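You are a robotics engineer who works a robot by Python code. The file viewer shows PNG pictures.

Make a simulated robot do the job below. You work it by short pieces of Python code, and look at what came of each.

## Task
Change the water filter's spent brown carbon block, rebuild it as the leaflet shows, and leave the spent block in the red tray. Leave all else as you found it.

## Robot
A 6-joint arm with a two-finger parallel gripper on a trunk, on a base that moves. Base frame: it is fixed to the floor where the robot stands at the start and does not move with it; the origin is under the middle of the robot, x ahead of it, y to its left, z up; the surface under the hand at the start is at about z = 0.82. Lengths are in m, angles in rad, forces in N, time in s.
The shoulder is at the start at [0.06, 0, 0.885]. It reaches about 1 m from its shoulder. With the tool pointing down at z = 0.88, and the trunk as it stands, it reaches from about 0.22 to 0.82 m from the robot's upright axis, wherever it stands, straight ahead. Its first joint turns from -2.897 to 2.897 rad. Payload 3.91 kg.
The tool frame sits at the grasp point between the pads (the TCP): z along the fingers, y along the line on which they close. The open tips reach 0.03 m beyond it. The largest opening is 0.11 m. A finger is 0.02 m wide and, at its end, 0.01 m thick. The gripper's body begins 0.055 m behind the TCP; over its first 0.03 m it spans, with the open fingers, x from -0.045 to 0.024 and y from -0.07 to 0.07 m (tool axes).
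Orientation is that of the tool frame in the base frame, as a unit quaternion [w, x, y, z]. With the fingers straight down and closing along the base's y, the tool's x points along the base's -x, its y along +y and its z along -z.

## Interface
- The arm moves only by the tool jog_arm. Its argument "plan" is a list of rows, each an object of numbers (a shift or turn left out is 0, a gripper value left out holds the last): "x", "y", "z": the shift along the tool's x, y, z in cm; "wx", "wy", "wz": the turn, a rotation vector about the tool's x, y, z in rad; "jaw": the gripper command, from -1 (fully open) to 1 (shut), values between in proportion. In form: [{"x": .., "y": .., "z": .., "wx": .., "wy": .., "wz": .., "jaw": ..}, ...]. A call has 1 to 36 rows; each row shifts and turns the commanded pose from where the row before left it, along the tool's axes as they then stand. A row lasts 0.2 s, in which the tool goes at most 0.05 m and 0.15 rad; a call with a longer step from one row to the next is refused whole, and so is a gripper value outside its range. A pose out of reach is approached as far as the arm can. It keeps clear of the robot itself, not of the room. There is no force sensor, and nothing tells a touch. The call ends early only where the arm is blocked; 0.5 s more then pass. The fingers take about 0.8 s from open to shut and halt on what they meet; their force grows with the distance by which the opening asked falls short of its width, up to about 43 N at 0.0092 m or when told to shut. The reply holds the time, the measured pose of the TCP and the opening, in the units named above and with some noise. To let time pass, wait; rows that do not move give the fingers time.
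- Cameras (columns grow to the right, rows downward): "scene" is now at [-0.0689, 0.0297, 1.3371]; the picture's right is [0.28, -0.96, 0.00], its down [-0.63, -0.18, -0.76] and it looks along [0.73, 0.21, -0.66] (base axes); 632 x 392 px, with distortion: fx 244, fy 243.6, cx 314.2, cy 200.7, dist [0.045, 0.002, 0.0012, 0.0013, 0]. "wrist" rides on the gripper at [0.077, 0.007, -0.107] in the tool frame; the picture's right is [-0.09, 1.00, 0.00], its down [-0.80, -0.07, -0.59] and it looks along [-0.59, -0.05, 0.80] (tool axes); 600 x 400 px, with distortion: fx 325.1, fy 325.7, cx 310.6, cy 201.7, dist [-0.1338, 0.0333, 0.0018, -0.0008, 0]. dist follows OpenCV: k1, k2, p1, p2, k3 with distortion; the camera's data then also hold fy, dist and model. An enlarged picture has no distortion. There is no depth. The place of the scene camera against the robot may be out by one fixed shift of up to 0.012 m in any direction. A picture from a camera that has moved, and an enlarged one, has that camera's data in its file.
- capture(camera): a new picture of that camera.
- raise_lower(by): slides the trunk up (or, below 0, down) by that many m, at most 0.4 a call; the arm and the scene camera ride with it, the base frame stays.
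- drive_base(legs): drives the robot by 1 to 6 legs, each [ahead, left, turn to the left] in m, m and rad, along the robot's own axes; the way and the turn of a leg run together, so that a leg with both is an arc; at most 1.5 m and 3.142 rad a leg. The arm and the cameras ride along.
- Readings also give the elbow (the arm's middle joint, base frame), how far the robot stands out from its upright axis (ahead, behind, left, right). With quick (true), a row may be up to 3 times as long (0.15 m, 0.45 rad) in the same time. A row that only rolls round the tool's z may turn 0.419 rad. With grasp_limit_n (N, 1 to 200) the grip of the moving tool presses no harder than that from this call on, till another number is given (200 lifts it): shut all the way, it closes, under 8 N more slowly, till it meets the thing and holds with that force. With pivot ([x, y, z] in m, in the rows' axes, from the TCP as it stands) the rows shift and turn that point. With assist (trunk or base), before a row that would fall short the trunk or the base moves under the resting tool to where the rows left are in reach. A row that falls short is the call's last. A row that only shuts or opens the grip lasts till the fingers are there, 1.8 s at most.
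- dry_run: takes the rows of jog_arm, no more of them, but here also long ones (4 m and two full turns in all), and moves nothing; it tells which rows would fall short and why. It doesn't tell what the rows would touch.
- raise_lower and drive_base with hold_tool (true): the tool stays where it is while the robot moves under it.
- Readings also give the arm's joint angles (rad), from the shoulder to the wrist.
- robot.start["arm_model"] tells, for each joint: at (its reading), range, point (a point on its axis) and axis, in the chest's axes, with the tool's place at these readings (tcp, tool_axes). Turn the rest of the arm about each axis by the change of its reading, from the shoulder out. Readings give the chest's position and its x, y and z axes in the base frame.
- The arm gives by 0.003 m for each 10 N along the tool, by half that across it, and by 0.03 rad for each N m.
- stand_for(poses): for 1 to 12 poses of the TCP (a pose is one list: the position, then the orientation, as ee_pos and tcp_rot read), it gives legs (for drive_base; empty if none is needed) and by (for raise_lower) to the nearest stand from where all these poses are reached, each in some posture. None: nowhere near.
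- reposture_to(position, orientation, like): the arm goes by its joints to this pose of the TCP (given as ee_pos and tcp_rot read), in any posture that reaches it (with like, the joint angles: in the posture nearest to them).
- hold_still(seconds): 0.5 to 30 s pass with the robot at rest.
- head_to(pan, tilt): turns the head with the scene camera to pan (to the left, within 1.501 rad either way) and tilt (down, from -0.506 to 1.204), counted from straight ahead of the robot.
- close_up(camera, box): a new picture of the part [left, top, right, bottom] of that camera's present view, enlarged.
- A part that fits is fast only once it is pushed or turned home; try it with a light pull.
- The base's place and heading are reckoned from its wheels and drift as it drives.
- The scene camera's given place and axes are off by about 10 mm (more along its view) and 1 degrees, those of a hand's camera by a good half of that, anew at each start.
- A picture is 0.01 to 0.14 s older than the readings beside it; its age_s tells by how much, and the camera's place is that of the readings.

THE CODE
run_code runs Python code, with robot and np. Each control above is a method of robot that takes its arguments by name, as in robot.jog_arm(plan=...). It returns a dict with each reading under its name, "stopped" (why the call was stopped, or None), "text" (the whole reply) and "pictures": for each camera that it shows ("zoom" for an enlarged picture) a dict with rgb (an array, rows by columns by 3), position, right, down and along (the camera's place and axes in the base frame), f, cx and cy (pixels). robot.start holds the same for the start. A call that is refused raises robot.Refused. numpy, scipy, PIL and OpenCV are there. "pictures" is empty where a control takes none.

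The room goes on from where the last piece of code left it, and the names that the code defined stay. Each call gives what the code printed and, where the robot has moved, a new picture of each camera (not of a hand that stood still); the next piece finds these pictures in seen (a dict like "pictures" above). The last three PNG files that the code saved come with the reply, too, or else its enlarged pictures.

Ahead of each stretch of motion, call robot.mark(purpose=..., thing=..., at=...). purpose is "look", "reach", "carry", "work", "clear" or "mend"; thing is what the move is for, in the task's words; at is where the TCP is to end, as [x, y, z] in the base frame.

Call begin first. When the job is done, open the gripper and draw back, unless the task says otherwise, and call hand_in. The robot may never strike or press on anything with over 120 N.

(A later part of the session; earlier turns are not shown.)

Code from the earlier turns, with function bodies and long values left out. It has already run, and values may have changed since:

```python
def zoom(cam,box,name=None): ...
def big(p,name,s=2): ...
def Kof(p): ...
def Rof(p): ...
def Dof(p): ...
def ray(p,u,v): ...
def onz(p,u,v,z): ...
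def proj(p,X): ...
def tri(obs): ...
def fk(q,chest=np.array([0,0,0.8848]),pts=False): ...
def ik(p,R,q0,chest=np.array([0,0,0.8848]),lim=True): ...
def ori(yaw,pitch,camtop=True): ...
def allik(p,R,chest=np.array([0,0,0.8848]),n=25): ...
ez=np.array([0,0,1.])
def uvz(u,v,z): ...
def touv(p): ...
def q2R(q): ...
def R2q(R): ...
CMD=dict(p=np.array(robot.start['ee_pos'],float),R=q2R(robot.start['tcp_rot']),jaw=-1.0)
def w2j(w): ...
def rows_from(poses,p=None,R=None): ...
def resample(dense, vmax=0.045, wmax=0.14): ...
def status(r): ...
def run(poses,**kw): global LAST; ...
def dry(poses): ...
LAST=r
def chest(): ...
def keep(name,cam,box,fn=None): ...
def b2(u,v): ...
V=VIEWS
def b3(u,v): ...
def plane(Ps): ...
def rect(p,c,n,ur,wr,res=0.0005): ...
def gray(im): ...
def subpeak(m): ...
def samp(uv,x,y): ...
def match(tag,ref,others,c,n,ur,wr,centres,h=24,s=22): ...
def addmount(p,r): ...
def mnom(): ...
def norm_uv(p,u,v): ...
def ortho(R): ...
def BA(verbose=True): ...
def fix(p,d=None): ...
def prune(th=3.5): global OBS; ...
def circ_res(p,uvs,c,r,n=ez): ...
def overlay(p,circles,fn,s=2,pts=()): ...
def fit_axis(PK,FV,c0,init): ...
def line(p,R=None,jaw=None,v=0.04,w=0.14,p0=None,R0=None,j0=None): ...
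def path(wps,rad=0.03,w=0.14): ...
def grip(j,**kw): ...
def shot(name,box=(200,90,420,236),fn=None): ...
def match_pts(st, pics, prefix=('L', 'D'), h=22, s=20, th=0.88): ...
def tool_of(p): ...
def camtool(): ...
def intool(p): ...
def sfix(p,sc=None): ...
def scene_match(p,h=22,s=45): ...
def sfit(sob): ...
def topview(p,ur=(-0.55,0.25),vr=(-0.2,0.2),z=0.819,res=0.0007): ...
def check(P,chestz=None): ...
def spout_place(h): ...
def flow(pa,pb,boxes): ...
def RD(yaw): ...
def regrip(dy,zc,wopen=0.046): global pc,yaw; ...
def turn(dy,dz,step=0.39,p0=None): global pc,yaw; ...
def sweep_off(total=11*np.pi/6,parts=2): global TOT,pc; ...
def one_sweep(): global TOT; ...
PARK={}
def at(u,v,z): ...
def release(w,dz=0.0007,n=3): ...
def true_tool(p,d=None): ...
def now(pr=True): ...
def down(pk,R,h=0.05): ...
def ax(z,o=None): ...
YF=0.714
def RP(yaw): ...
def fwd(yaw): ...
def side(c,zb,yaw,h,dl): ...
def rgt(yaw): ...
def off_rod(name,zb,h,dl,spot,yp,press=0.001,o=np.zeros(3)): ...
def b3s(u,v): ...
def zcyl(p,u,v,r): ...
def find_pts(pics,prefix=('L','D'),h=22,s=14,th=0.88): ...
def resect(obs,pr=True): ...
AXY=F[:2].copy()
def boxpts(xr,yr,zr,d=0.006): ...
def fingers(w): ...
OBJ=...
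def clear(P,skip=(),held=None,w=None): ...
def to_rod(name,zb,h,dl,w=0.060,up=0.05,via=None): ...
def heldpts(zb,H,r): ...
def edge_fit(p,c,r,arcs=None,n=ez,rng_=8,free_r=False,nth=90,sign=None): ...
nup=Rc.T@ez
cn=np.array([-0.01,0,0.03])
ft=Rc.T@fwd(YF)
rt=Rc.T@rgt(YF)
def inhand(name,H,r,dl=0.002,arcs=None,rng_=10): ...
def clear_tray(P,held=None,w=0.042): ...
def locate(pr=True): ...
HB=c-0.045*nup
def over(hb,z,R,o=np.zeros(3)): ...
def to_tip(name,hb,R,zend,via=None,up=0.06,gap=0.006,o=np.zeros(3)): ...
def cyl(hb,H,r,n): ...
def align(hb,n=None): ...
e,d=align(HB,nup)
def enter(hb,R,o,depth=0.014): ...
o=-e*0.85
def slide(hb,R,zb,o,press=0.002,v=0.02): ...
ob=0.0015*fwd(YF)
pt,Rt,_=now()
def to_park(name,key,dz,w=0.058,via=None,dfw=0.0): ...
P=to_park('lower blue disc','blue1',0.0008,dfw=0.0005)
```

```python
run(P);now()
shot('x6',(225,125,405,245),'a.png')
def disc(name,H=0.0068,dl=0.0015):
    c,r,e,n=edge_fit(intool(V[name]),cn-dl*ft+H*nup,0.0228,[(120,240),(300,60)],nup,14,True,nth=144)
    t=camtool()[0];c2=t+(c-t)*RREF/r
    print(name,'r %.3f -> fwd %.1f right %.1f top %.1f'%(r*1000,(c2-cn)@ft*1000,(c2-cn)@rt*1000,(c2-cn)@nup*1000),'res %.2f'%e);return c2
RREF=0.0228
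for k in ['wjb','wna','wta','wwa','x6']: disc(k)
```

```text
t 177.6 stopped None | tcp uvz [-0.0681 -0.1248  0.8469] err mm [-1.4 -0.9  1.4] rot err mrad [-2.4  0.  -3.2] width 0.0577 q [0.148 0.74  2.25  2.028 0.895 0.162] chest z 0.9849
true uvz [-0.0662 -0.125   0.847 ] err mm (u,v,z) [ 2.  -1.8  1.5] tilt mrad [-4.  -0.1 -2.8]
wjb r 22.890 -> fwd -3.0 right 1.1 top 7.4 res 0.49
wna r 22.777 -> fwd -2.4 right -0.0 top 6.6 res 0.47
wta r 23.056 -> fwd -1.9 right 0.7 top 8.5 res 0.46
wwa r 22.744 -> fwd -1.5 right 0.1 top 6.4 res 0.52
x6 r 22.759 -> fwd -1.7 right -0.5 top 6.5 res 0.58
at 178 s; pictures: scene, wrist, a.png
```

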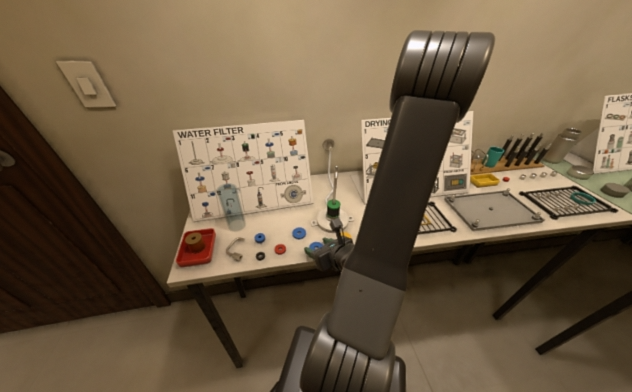

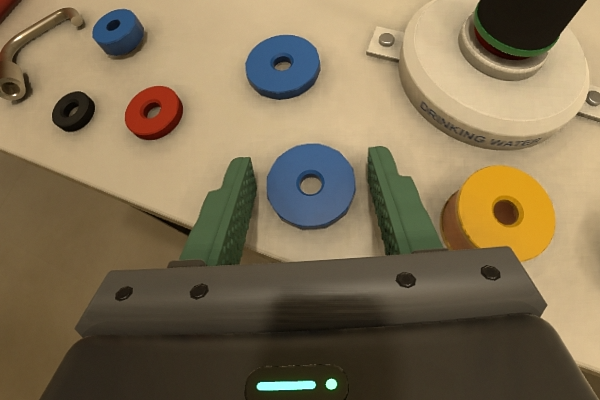

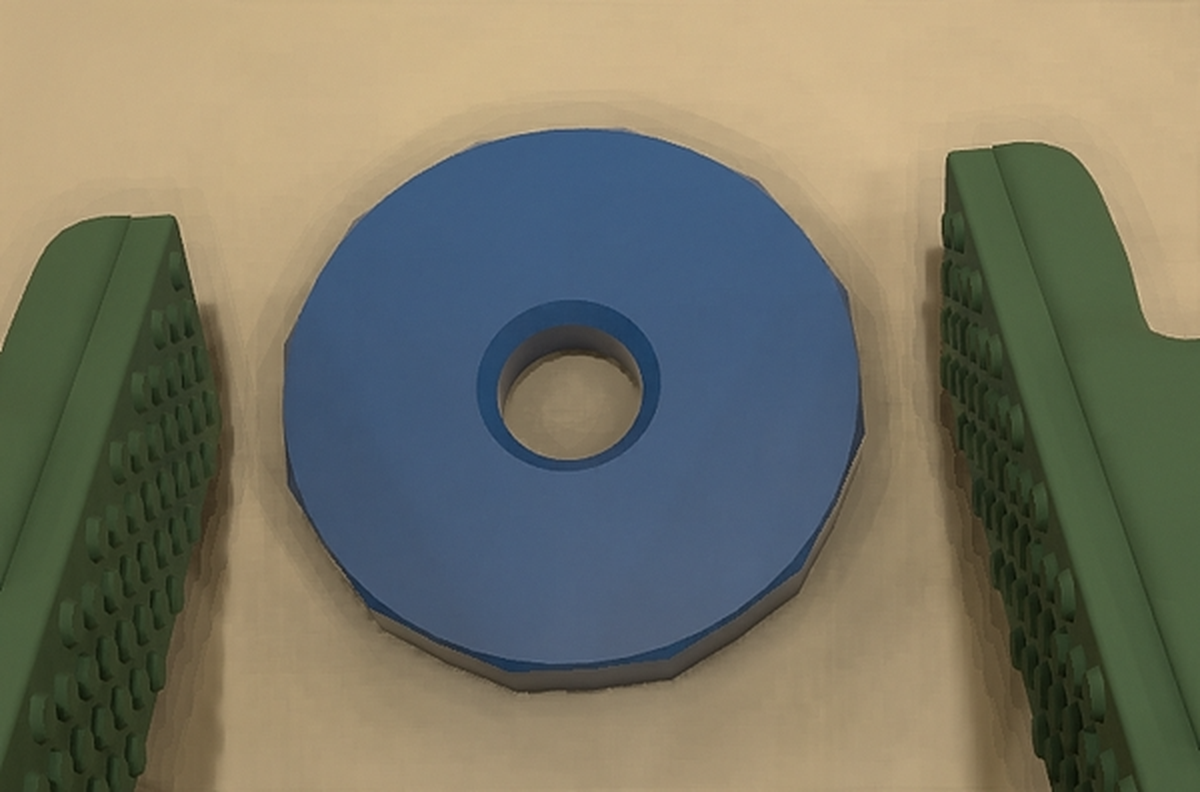

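```python
grip(1.0,grasp_limit_n=20)
assert 0.044<LAST['width']<0.048
shot('x7',(225,125,405,245));c,_=inhand('x7',0.0066,0.0073,dl=0.0017,arcs=[(150,30)],rng_=5)
HB=c-0.008*nup;del OBJ['blue1']
OT=0.0022*fwd(YF)-0.0003*rgt(YF)
P=to_tip('lower blue disc',HB,RP(YF),0.9025,o=OT,gap=0.005)
check(P);clear(P,held=cyl(HB,0.008,0.0235,nup),w=0.046)
print(robot.dry_run(plan=rows_from(P))['text'])
run(P);e,d=align(HB,nup)
shot('x8',(225,125,405,245));overlay(fix(V['x8'],d),[(np.r_[AXY,1.0452],0.0032)],'a.png')
```

```text
t 179.1 stopped None | tcp uvz [-0.068  -0.1251  0.8469] err mm [-1.6 -1.1  1.4] rot err mrad [-1.1  3.6 -4.3] width 0.0453 q [0.15  0.742 2.248 2.025 0.895 0.166] chest z 0.985
x7 fwd -2.1 right -0.0 up 6.6 r 7.26 res 0.14 61
rows 12 max step 0.35 min [-0.15 -0.03  1.76  0.92  0.58  0.26  0.  ] max [0.131 0.664 2.241 1.979 0.859 1.96  0.   ]
clear mm {'table': np.float64(8.8), 'rod': np.float64(16.9), 'orange': np.float64(20.6), 'blue2': np.float64(34.3)}
every row is in reach
t 182.0 stopped None | tcp uvz [ 0.0032 -0.016   1.0787] err mm [-1.6 -0.3  1.6] rot err mrad [-5.9  0.3  1.6] width 0.0453 q [-0.11   0.14   1.784  1.     0.588  1.85 ] chest z 0.9836
17 d [-1.5  0.5 -0.5  1.1 -0.8 -0.8] res 0.9 true-cmd mm uvz [ 1.1 -1.9  1.3] tilt [-8.   2.1  1.1]
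hole off axis: fwd -0.1 right 0.3 mm, gap 6.5 mm lean mrad [2.1 8. ]
at 182 s; pictures: scene, wrist, a.png
```

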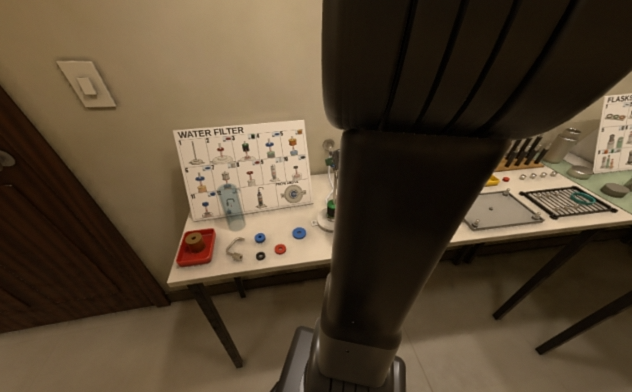

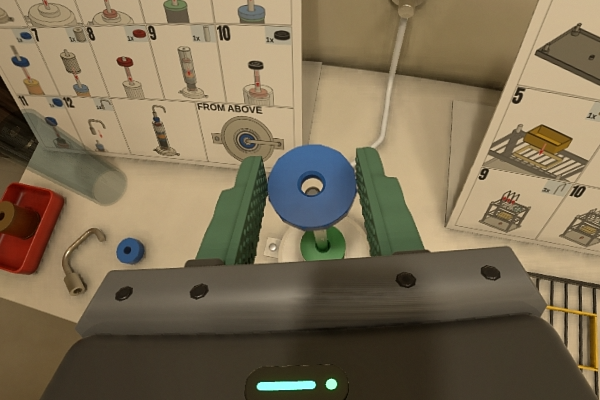

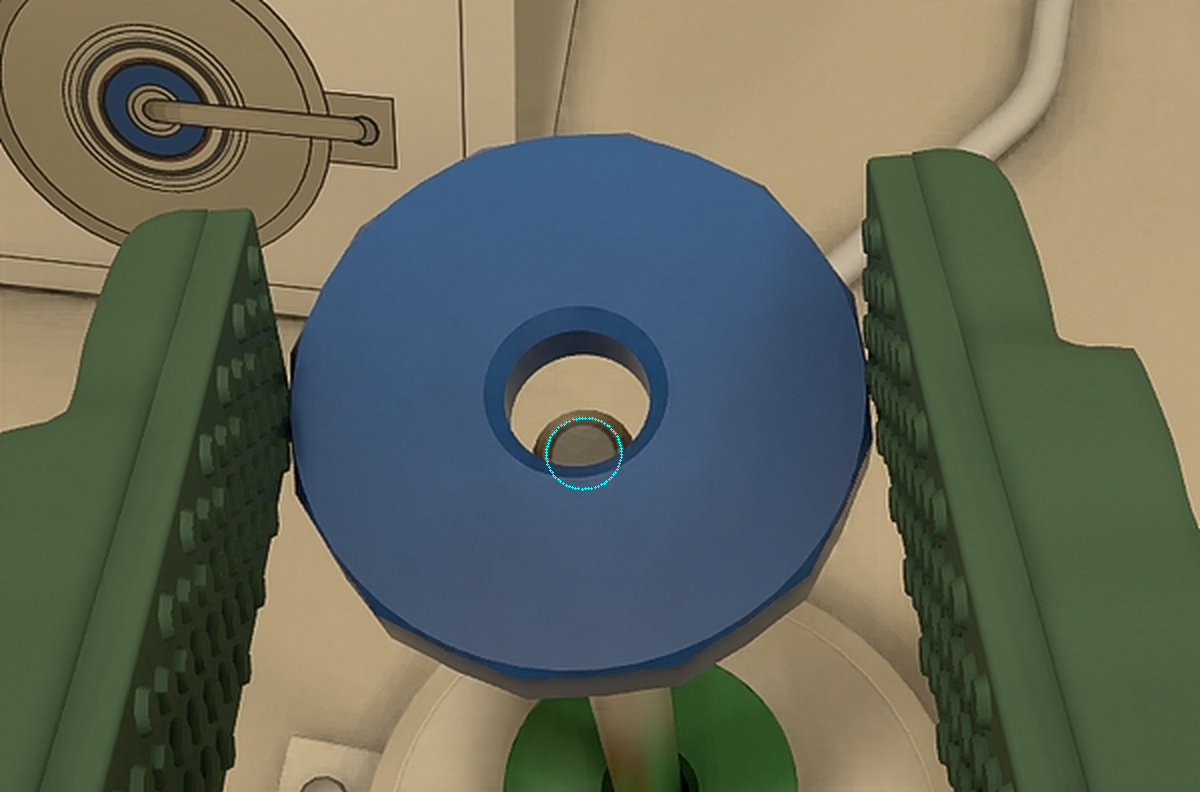

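```python
def thread(hb,R,zb,o,ob,press=0.002,v=0.02):
    z0=(CMD['p']+R@hb)[2]
    run(path([(over(hb,z0-0.002,R,o),None,None,0.004,0),(over(hb,1.0455-0.008,R,o),None,None,0.005,0),(over(hb,zb+0.009,R,ob),None,None,v,0),(over(hb,zb-press,R,ob),None,None,0.004)]))
    pt,Rt,_=now();print('bottom at',touv(pt+Rt@hb))
thread(HB,RP(YF),0.9022,OT-e*0.7,0.0012*fwd(YF)-0.0003*rgt(YF))
shot('x9',(225,125,405,245),'a.png');inhand('x9',0.0066,0.0073,dl=0.0017,arcs=[(150,30)],rng_=5);
big(zoom('scene',[312,185,360,232]),'b.png')
```

```text
t 185.1 stopped None | tcp uvz [ 0.0047 -0.0167  0.9298] err mm [-0.8 -1.3  3. ] rot err mrad [ 2.4 -1.4  0.8] width 0.0453 q [0.031 0.483 1.922 1.696 0.602 0.939] chest z 0.9837
true uvz [ 0.0053 -0.0167  0.93  ] err mm (u,v,z) [ 1.5 -1.3  3.2] tilt mrad [ 1.8 -2.1 -0.4]
bottom at [ 0.0009 -0.0002  0.9034]
x9 fwd -2.1 right -0.0 up 6.6 r 7.25 res 0.17 61
at 185 s; pictures: scene, wrist, a.png, b.png
```

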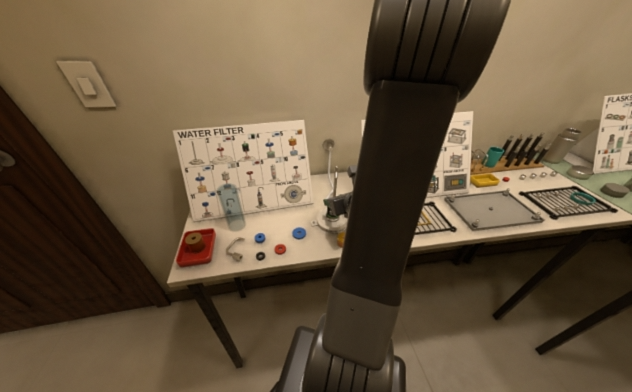

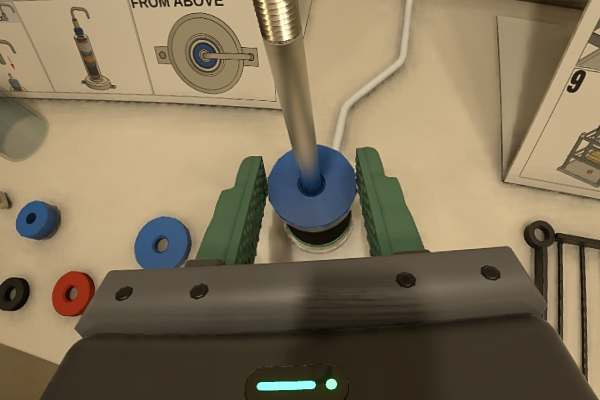

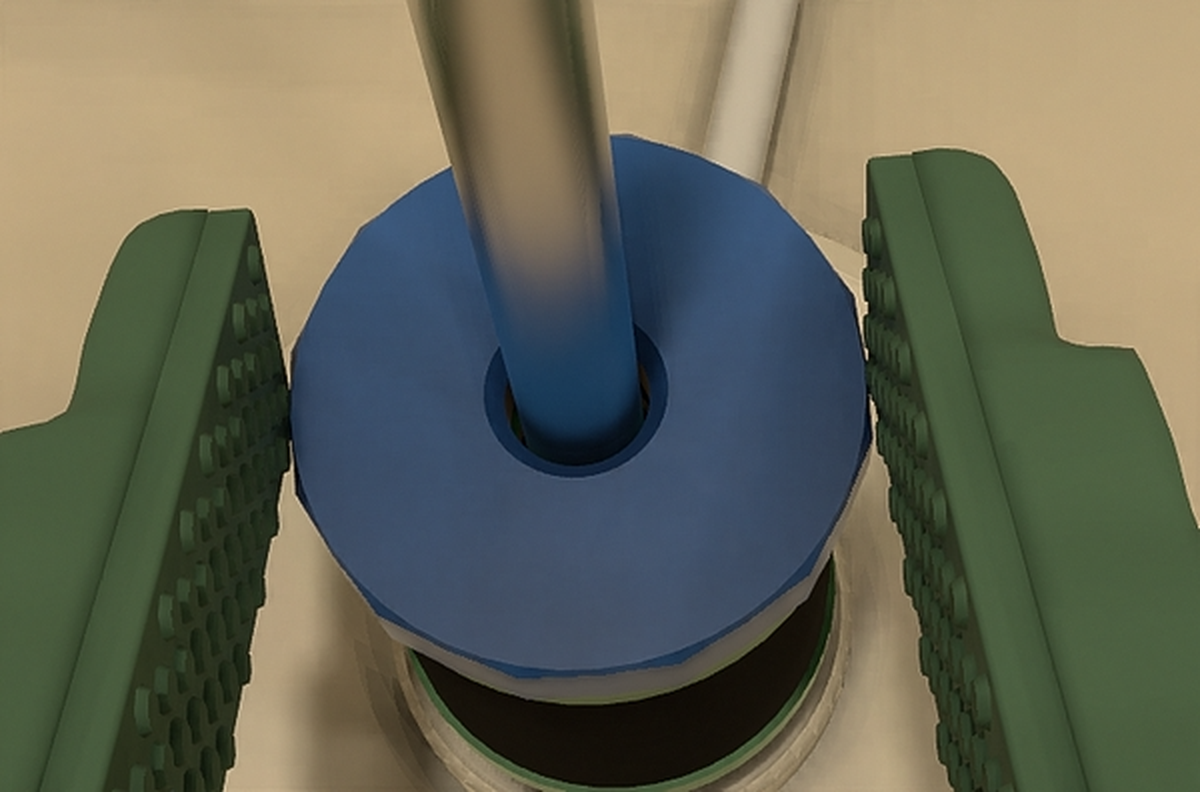

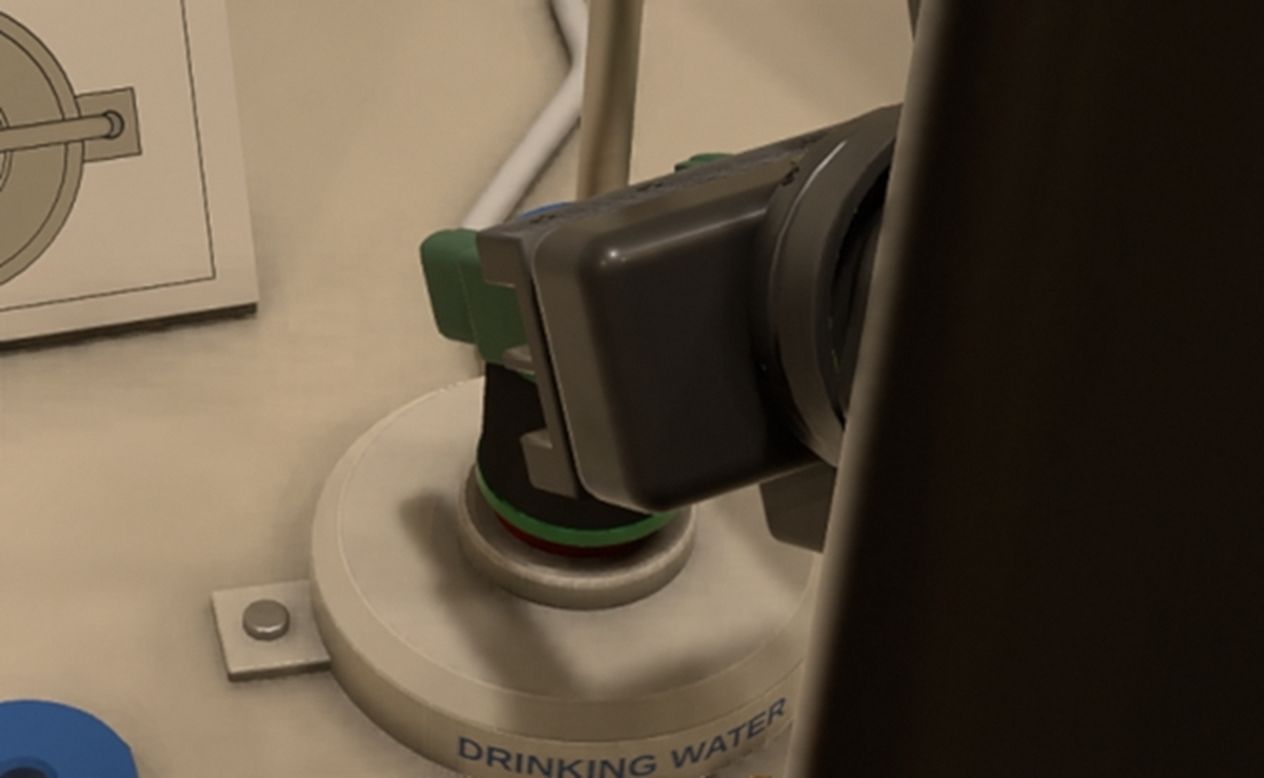

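```python
robot.mark(purpose='clear',thing='lower blue disc',at=(CMD['p']-fwd(YF)*0.055+ez*0.02).tolist())
release(0.058,dz=0.002)
OBJ['stack']=(0,0,0.024,0.911)
def to_park(name,key,dz,w=0.058,via=None,dfw=0.0,rise=0.01):
    pk,R,_=PARK[key];f=R[:,2].copy();f[2]=0;f/=np.linalg.norm(f);pk=pk+ez*dz+f*dfw
    robot.mark(purpose='reach',thing=name,at=pk.tolist())
    p1=CMD['p']-fwd(YF)*0.06+ez*rise
    return path([(p1,None,w2j(w),0.025,0.02)]+([] if via is None else via)+[(pk+ez*0.06,R,None,0.04,0.022),(pk+ez*0.008,None,None,0.02,0),(pk,None,None,0.005)])
P=to_park('orange cartridge','orange',0.0003,dfw=0.0005,rise=0.003)
check(P);clear(P);run(P);now()
shot('x10',(225,110,405,245),'a.png')
for k in ['wpa','wsa','x10']: inhand(k,0.0268,0.0218,dl=0.0015,arcs=[(110,215),(325,70)],rng_=14)
```

```text
t 185.8 stopped None | tcp uvz [ 0.0049 -0.0172  0.9293] err mm [-1.1 -1.7  0.5] rot err mrad [-3.1  0.3  5.6] width 0.0577 q [0.03  0.48  1.922 1.689 0.597 0.944] chest z 0.9835
rows 9 max step 0.14 min [0.07 0.43 1.95 1.66 0.62 0.3  0.  ] max [0.339 0.733 2.145 1.903 0.861 0.928 0.   ]
clear mm {'table': np.float64(0.1), 'stack': np.float64(4.7), 'orange': np.float64(7.0), 'white': np.float64(14.6), 'rod': np.float64(23.7), 'base': np.float64(32.4)}
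t 188.1 stopped None | tcp uvz [ 0.0202 -0.1188  0.8455] err mm [-2.1 -2.   1.2] rot err mrad [-3.1  0.3  5.6] width 0.0577 q [0.344 0.728 2.149 1.897 0.86  0.302] chest z 0.9836
true uvz [ 0.0214 -0.1182  0.845 ] err mm (u,v,z) [ 2.1 -2.1  0.7] tilt mrad [-3.4  1.4  0.5]
wpa fwd -1.2 right 0.0 up 26.8 r 21.90 res 0.16 54
wsa fwd -0.6 right -0.2 up 26.8 r 21.79 res 0.14 55
x10 fwd 0.4 right -0.8 up 26.8 r 21.89 res 0.16 55
at 188 s; pictures: scene, wrist, a.png
```

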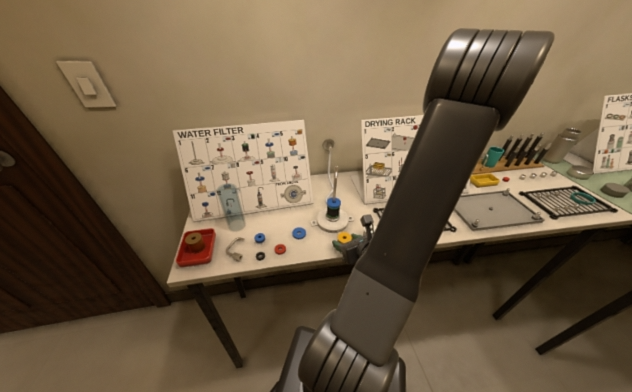

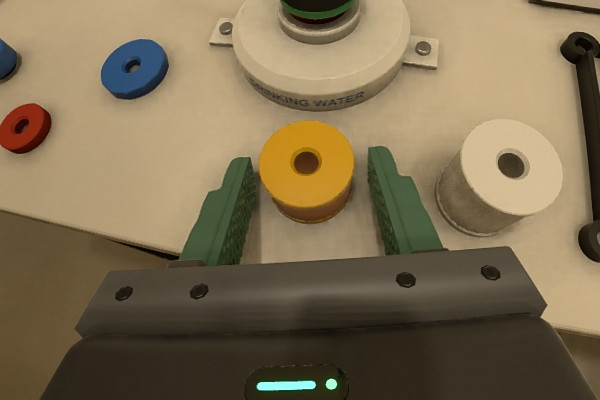

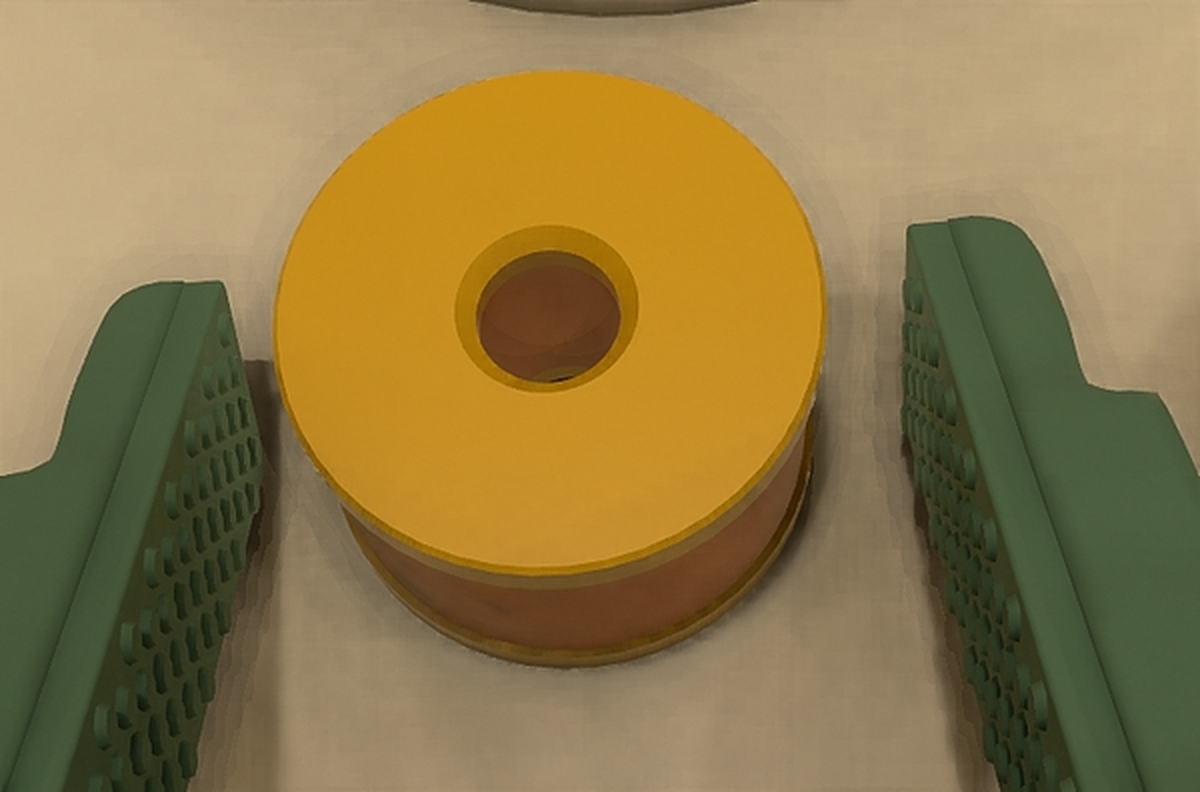

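```python
def close_with(shift,lim=20):
    p=CMD['p']+shift
    return run([(p,CMD['R'],None),(p,CMD['R'],1.0)],grasp_limit_n=lim)
close_with(0.002*fwd(YF)-0.0006*rgt(YF))
assert 0.040<LAST['width']<0.045
shot('x11',(225,110,405,245));c,_=inhand('x11',0.0268,0.0218,dl=0.001,arcs=[(110,215),(325,70)],rng_=12)
HB=c-0.028*nup;del OBJ['orange']
P=to_tip('orange cartridge',HB,RP(YF),0.9105,o=OT,gap=0.005)
check(P);clear(P,held=cyl(HB,0.028,0.022,nup),w=0.043)
print(robot.dry_run(plan=rows_from(P))['text'])
for p,R,_ in P: print(touv(p+R@HB))
```

```text
t 189.8 stopped None | tcp uvz [ 0.0189 -0.1169  0.846 ] err mm [-2.  -1.8  1.7] rot err mrad [-0.   2.4  2.5] width 0.0432 q [0.337 0.728 2.147 1.901 0.859 0.307] chest z 0.9836
x11 fwd -1.9 right -0.0 up 26.8 r 21.61 res 0.51 55
rows 12 max step 0.29 min [-0.12  0.02  1.76  0.92  0.59  0.39  0.  ] max [0.318 0.662 2.143 1.864 0.833 1.95  0.   ]
clear mm {'table': np.float64(7.3), 'rod': np.float64(15.5), 'base': np.float64(20.8), 'white': np.float64(22.7)}
every row is in reach
[ 0.0137 -0.0976  0.8346]
[ 0.0137 -0.0974  0.8612]
[ 0.0133 -0.0952  0.8898]
[ 0.0125 -0.0894  0.9279]
[ 0.0115 -0.0824  0.9706]
[ 0.0105 -0.0754  1.0133]
[ 0.0083 -0.0604  1.0515]
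[ 0.0042 -0.0323  1.0706]
[ 0.0008 -0.0094  1.077 ]
[-0.0007  0.0011  1.0719]
[-0.0009  0.002   1.0609]
[-0.0009  0.002   1.0505]
at 190 s; pictures: scene, wrist, 359_zoom.png
```

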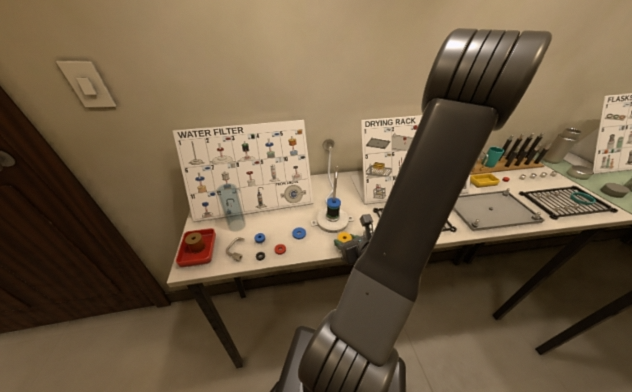

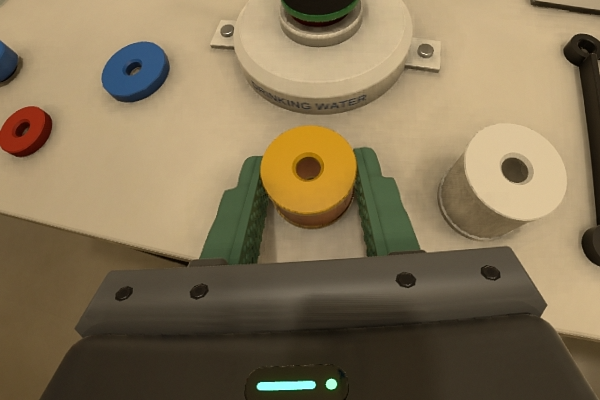

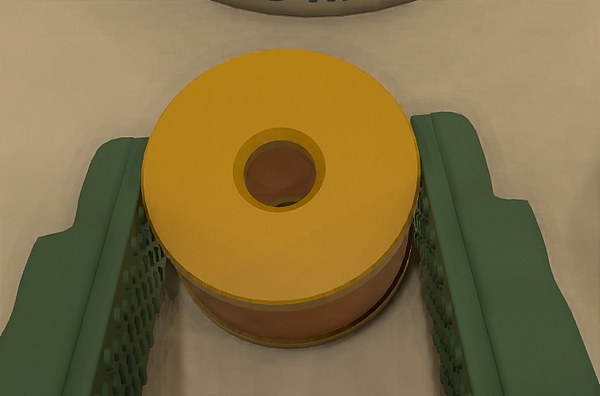

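```python
for k in ['wpa','wra','x11']: c,r=inhand(k,0.0268,0.0073,dl=0.0015,arcs=[(150,30)],rng_=8)
HB=c-0.028*nup
P=to_tip('orange cartridge',HB,RP(YF),0.9105,o=OT,gap=0.005)
run(P);e,d=align(HB,nup)
```

```text
wpa fwd -0.9 right -0.0 up 26.8 r 7.29 res 0.20 61
wra fwd -1.0 right 0.0 up 26.8 r 7.28 res 0.24 61
x11 fwd -1.3 right 0.0 up 26.8 r 7.11 res 1.30 60
t 192.6 stopped None | tcp uvz [ 0.0027 -0.016   1.0778] err mm [-1.2  0.6  0.9] rot err mrad [-1.7  1.8  1.7] width 0.0432 q [-0.11   0.136  1.785  1.002  0.59   1.852] chest z 0.9836
17 d [-0.8 -0.9  0.8 -1.2 -0.6 -0.2] res 0.8 true-cmd mm uvz [-0.  -2.2  1.8] tilt [-3.   1.6  0.7]
hole off axis: fwd -0.0 right -0.9 mm, gap 7.1 mm lean mrad [1.6 3. ]
at 193 s; pictures: scene, wrist, 364_zoom.png, 365_zoom.png, 366_zoom.png
```

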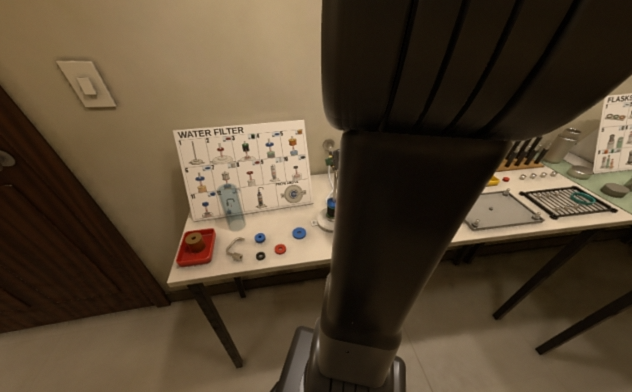

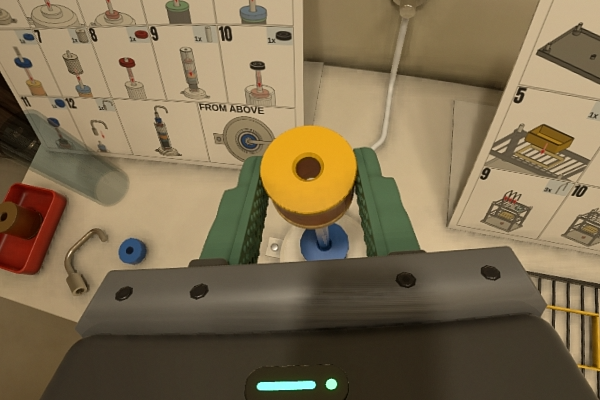

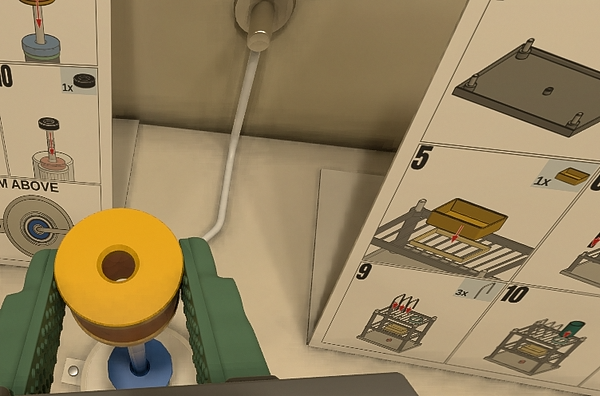

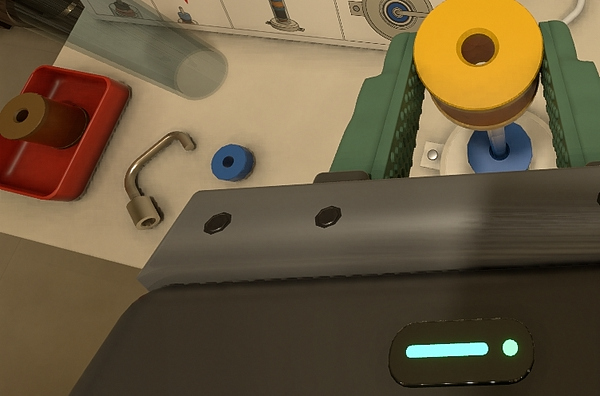

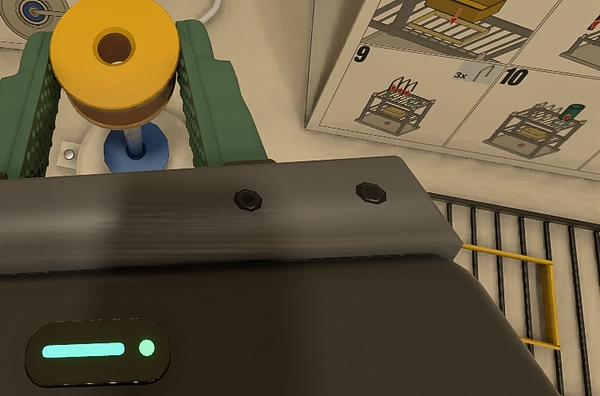

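```python
HB=HB-0.00045*ft
thread(HB,RP(YF),0.9108,OT-e*0.7,0.0012*fwd(YF)-0.0002*rgt(YF))
shot('x12',(225,110,405,245),'a.png')
big(zoom('scene',[312,180,360,232]),'b.png')
```

```text
t 195.5 stopped None | tcp uvz [ 0.0047 -0.0166  0.9372] err mm [-0.5 -1.1  2. ] rot err mrad [-1.7  1.8  1.7] width 0.0432 q [0.023 0.459 1.916 1.658 0.592 0.991] chest z 0.9836
true uvz [ 0.0051 -0.0161  0.9368] err mm (u,v,z) [ 1.1 -0.4  1.6] tilt mrad [-1.   0.7  1.2]
bottom at [0.0006 0.0007 0.9104]
at 196 s; pictures: scene, wrist, a.png, b.png
```

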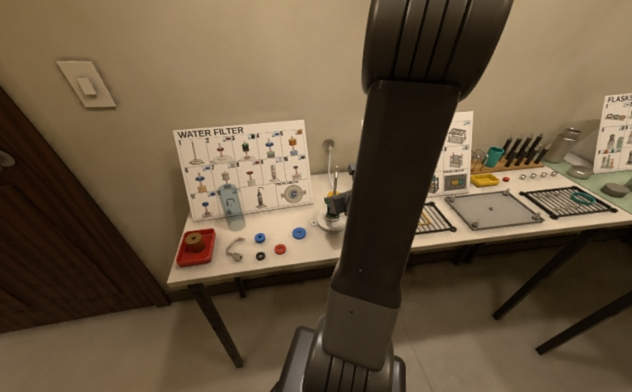

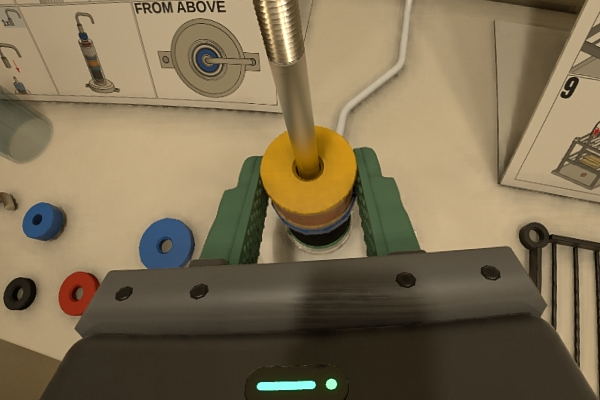

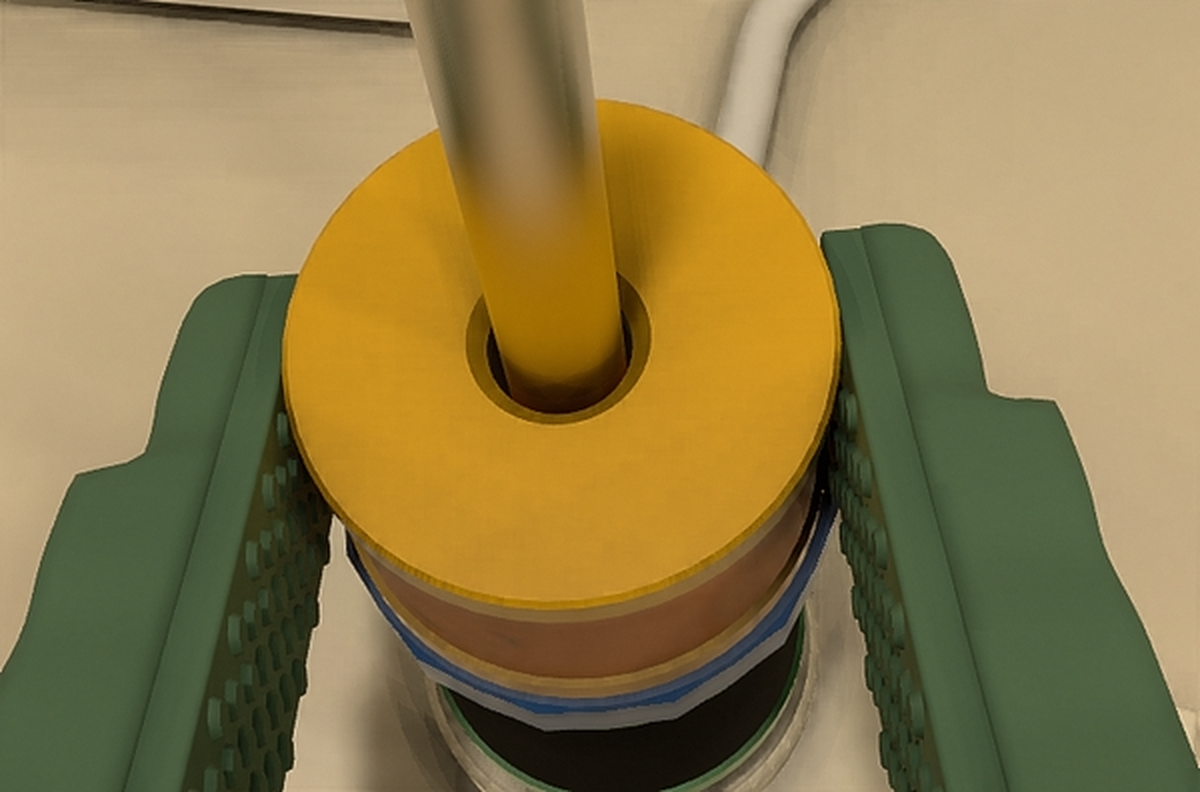

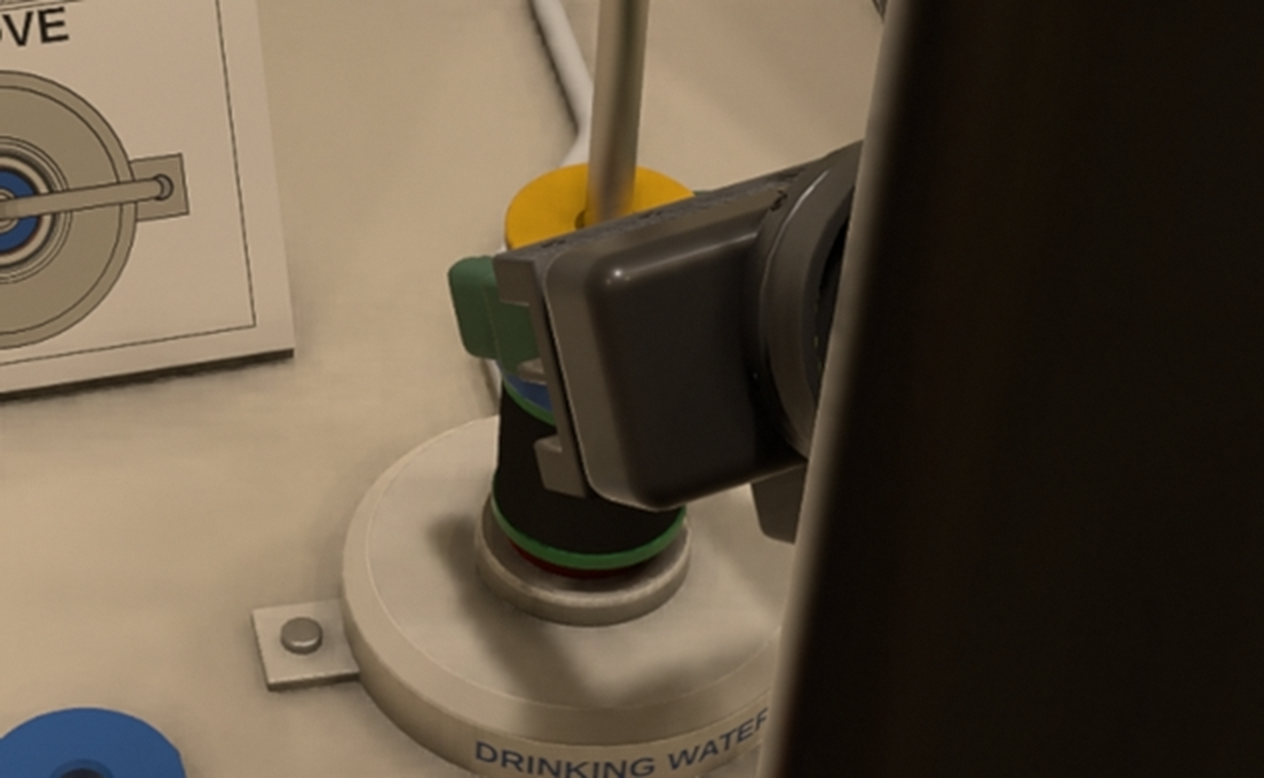

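```python
robot.mark(purpose='clear',thing='orange cartridge',at=(CMD['p']-fwd(YF)*0.055+ez*0.02).tolist())
release(0.058,dz=0.001)
OBJ['stack']=(0,0,0.024,0.939)
P=to_park('upper blue disc','blue2',0.001,dfw=0.0005,rise=0.005,via=[(at(-0.06,-0.095,0.93),RP(0.9),None,0.04,0.04)])
check(P);clear(P)
```

```text
t 196.5 stopped None | tcp uvz [ 0.0043 -0.0163  0.9374] err mm [-0.4 -0.6  1.2] rot err mrad [-1.7  1.8  1.7] width 0.0578 q [0.021 0.459 1.916 1.656 0.59  0.995] chest z 0.9836
rows 12 max step 0.10 min [-0.13  0.38  1.94  1.61  0.61  0.38  0.  ] max [0.136 0.734 2.096 1.997 0.787 0.978 0.   ]
clear mm {'table': np.float64(1.0), 'stack': np.float64(4.8), 'blue2': np.float64(5.5), 'lugL': np.float64(11.0), 'base': np.float64(18.2), 'red': np.float64(18.4), 'rod': np.float64(23.8)}
at 197 s; pictures: scene, wrist
```

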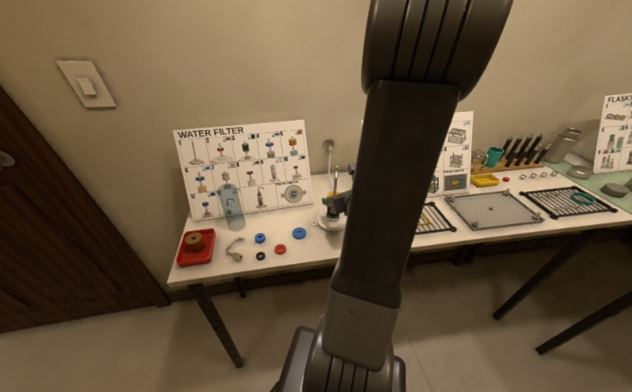

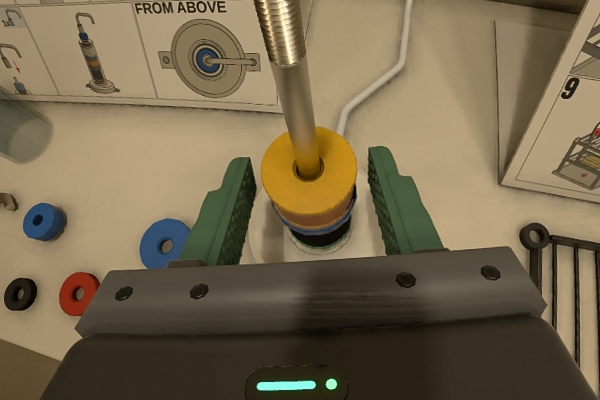

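```python
run(P);now()
shot('x13',(225,125,405,245),'a.png');c=disc('x13',dl=0.002)
```

```text
t 199.2 stopped None | tcp uvz [-0.1108 -0.057   0.8459] err mm [-2.3 -1.7  0.7] rot err mrad [ 1.1 -0.7  0.1] width 0.0578 q [-0.099  0.733  2.07   2.     0.794  0.375] chest z 0.9852
true uvz [-0.1099 -0.0554  0.8464] err mm (u,v,z) [ 1.4 -1.2  1.2] tilt mrad [0.4 0.1 0.2]
x13 r 22.885 -> fwd -0.7 right 0.4 top 7.4 res 0.41
at 199 s; pictures: scene, wrist, a.png
```

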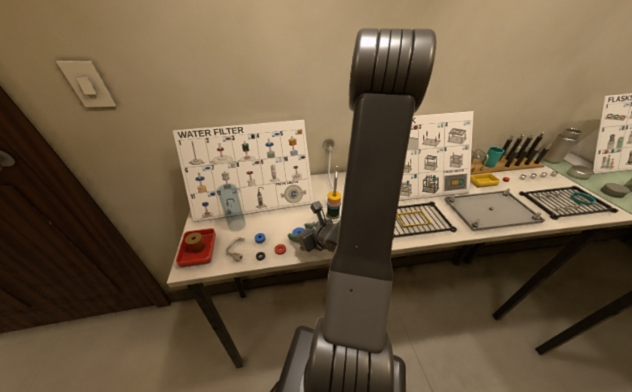

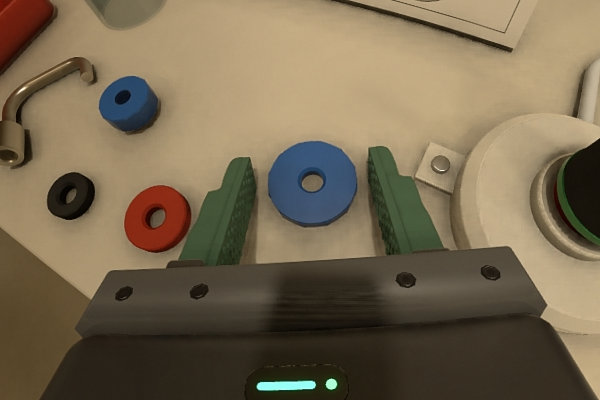

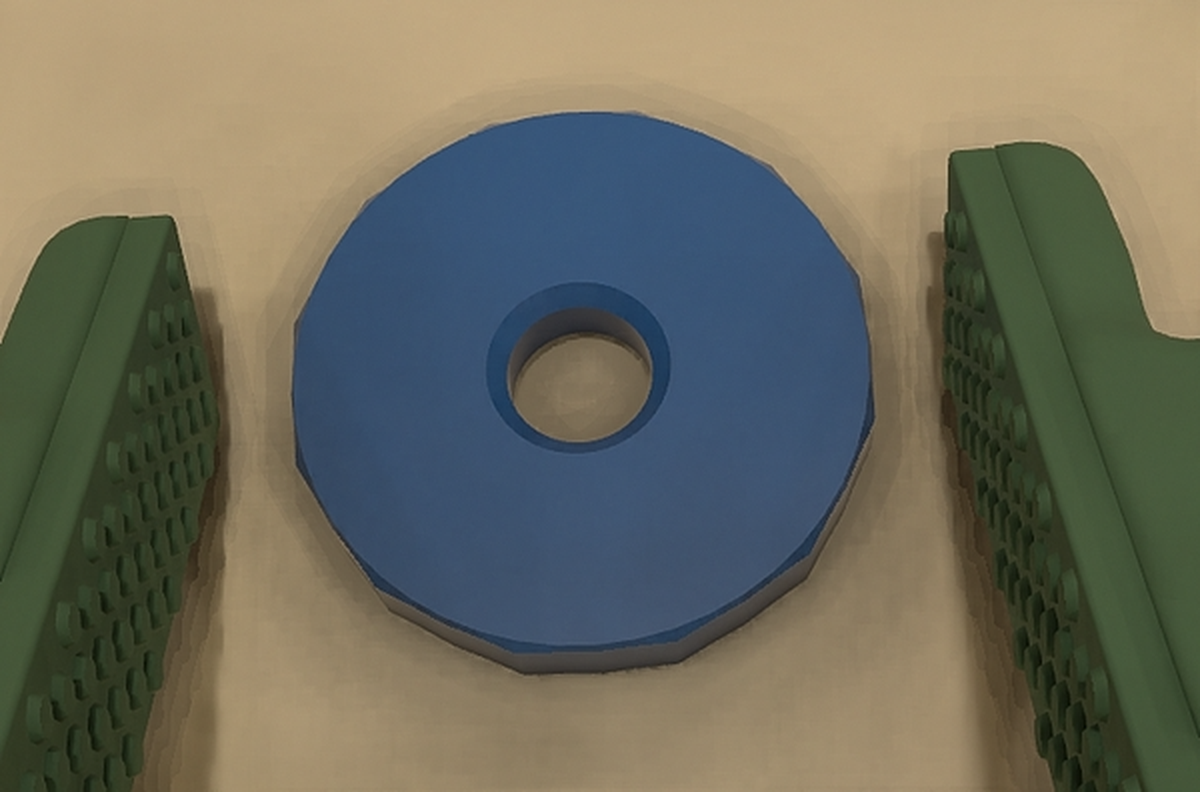

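```python
close_with(0.0015*fwd(1.0)+0.0004*ez)
assert 0.044<LAST['width']<0.048
shot('x14',(225,125,405,245));c,_=inhand('x14',0.0068,0.0073,dl=0.0017,arcs=[(150,30)],rng_=7);disc('x14')
HB=c-0.008*nup;del OBJ['blue2']
P=to_tip('upper blue disc',HB,RP(YF),0.9385,o=OT,gap=0.005)
check(P);clear(P,held=cyl(HB,0.008,0.0235,nup),w=0.046)
print(robot.dry_run(plan=rows_from(P))['text'])
```

```text
t 200.9 stopped None | tcp uvz [-0.1116 -0.055   0.846 ] err mm [-1.7 -1.3  0.4] rot err mrad [ 0.5  6.  -0.1] width 0.0455 q [-0.106  0.728  2.063  1.993  0.784  0.394] chest z 0.9852
x14 fwd -1.8 right -0.1 up 6.8 r 7.28 res 0.13 61
x14 r 22.876 -> fwd -2.3 right -0.0 top 7.3 res 0.45
rows 12 max step 0.31 min [-0.27  0.06  1.76  0.92  0.56  0.47  0.  ] max [-0.109  0.673  2.056  1.951  0.755  1.964  0.   ]
clear mm {'table': np.float64(8.9), 'rod': np.float64(16.9), 'lugL': np.float64(17.3), 'base': np.float64(24.8), 'red': np.float64(27.4), 'stack': np.float64(31.8)}
every row is in reach
at 201 s; pictures: scene, wrist, 380_zoom.png
```

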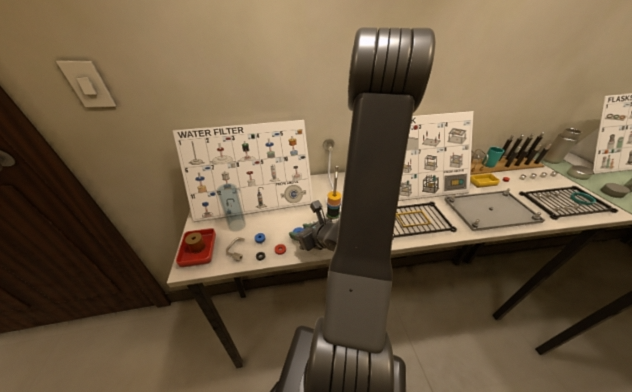

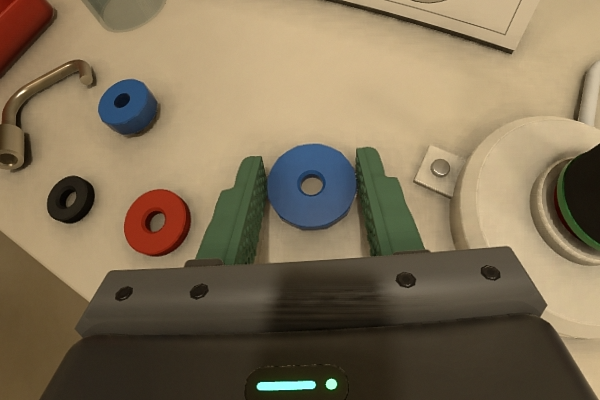

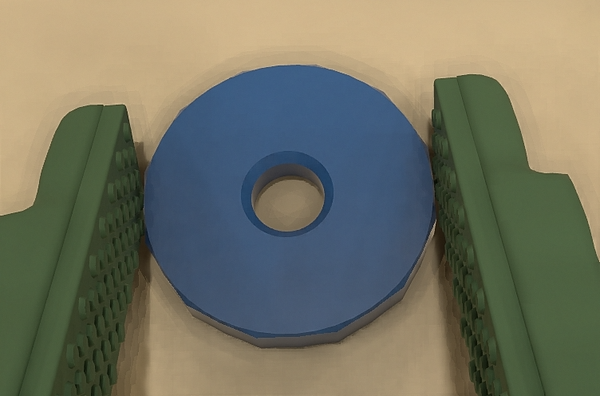

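```python
import inspect
robot.mark(purpose='carry',thing='upper blue disc: thread it on the rod',at=over(HB,0.9385,RP(YF)).tolist())
run(P); e,d=align(HB,nup)
shot('x15',(225,95,405,255),'a.png'); c=disc('x15'); print('HB now',c-0.0068*nup,HB)
```

```text
t 203.7 stopped None | tcp uvz [ 0.0039 -0.0167  1.0781] err mm [-1.8 -1.1  1.2] rot err mrad [-5.   3.4 -2. ] width 0.0456 q [-0.11   0.14   1.785  1.004  0.586  1.852] chest z 0.9853
17 d [-1.1  0.1  0.  -0.9 -1.7 -1.2] res 1.0 true-cmd mm uvz [ 0.6 -2.6  0.6] tilt [-4.   3.1 -1.3]
hole off axis: fwd -0.6 right -0.3 mm, gap 5.8 mm lean mrad [3.1 4. ]
x15 r 23.084 -> fwd -3.1 right 0.1 top 8.7 res 0.82
HB now [-0.0102  0.0001  0.0264] [-0.012  -0.0001  0.0292]
at 204 s; pictures: scene, wrist, a.png
```

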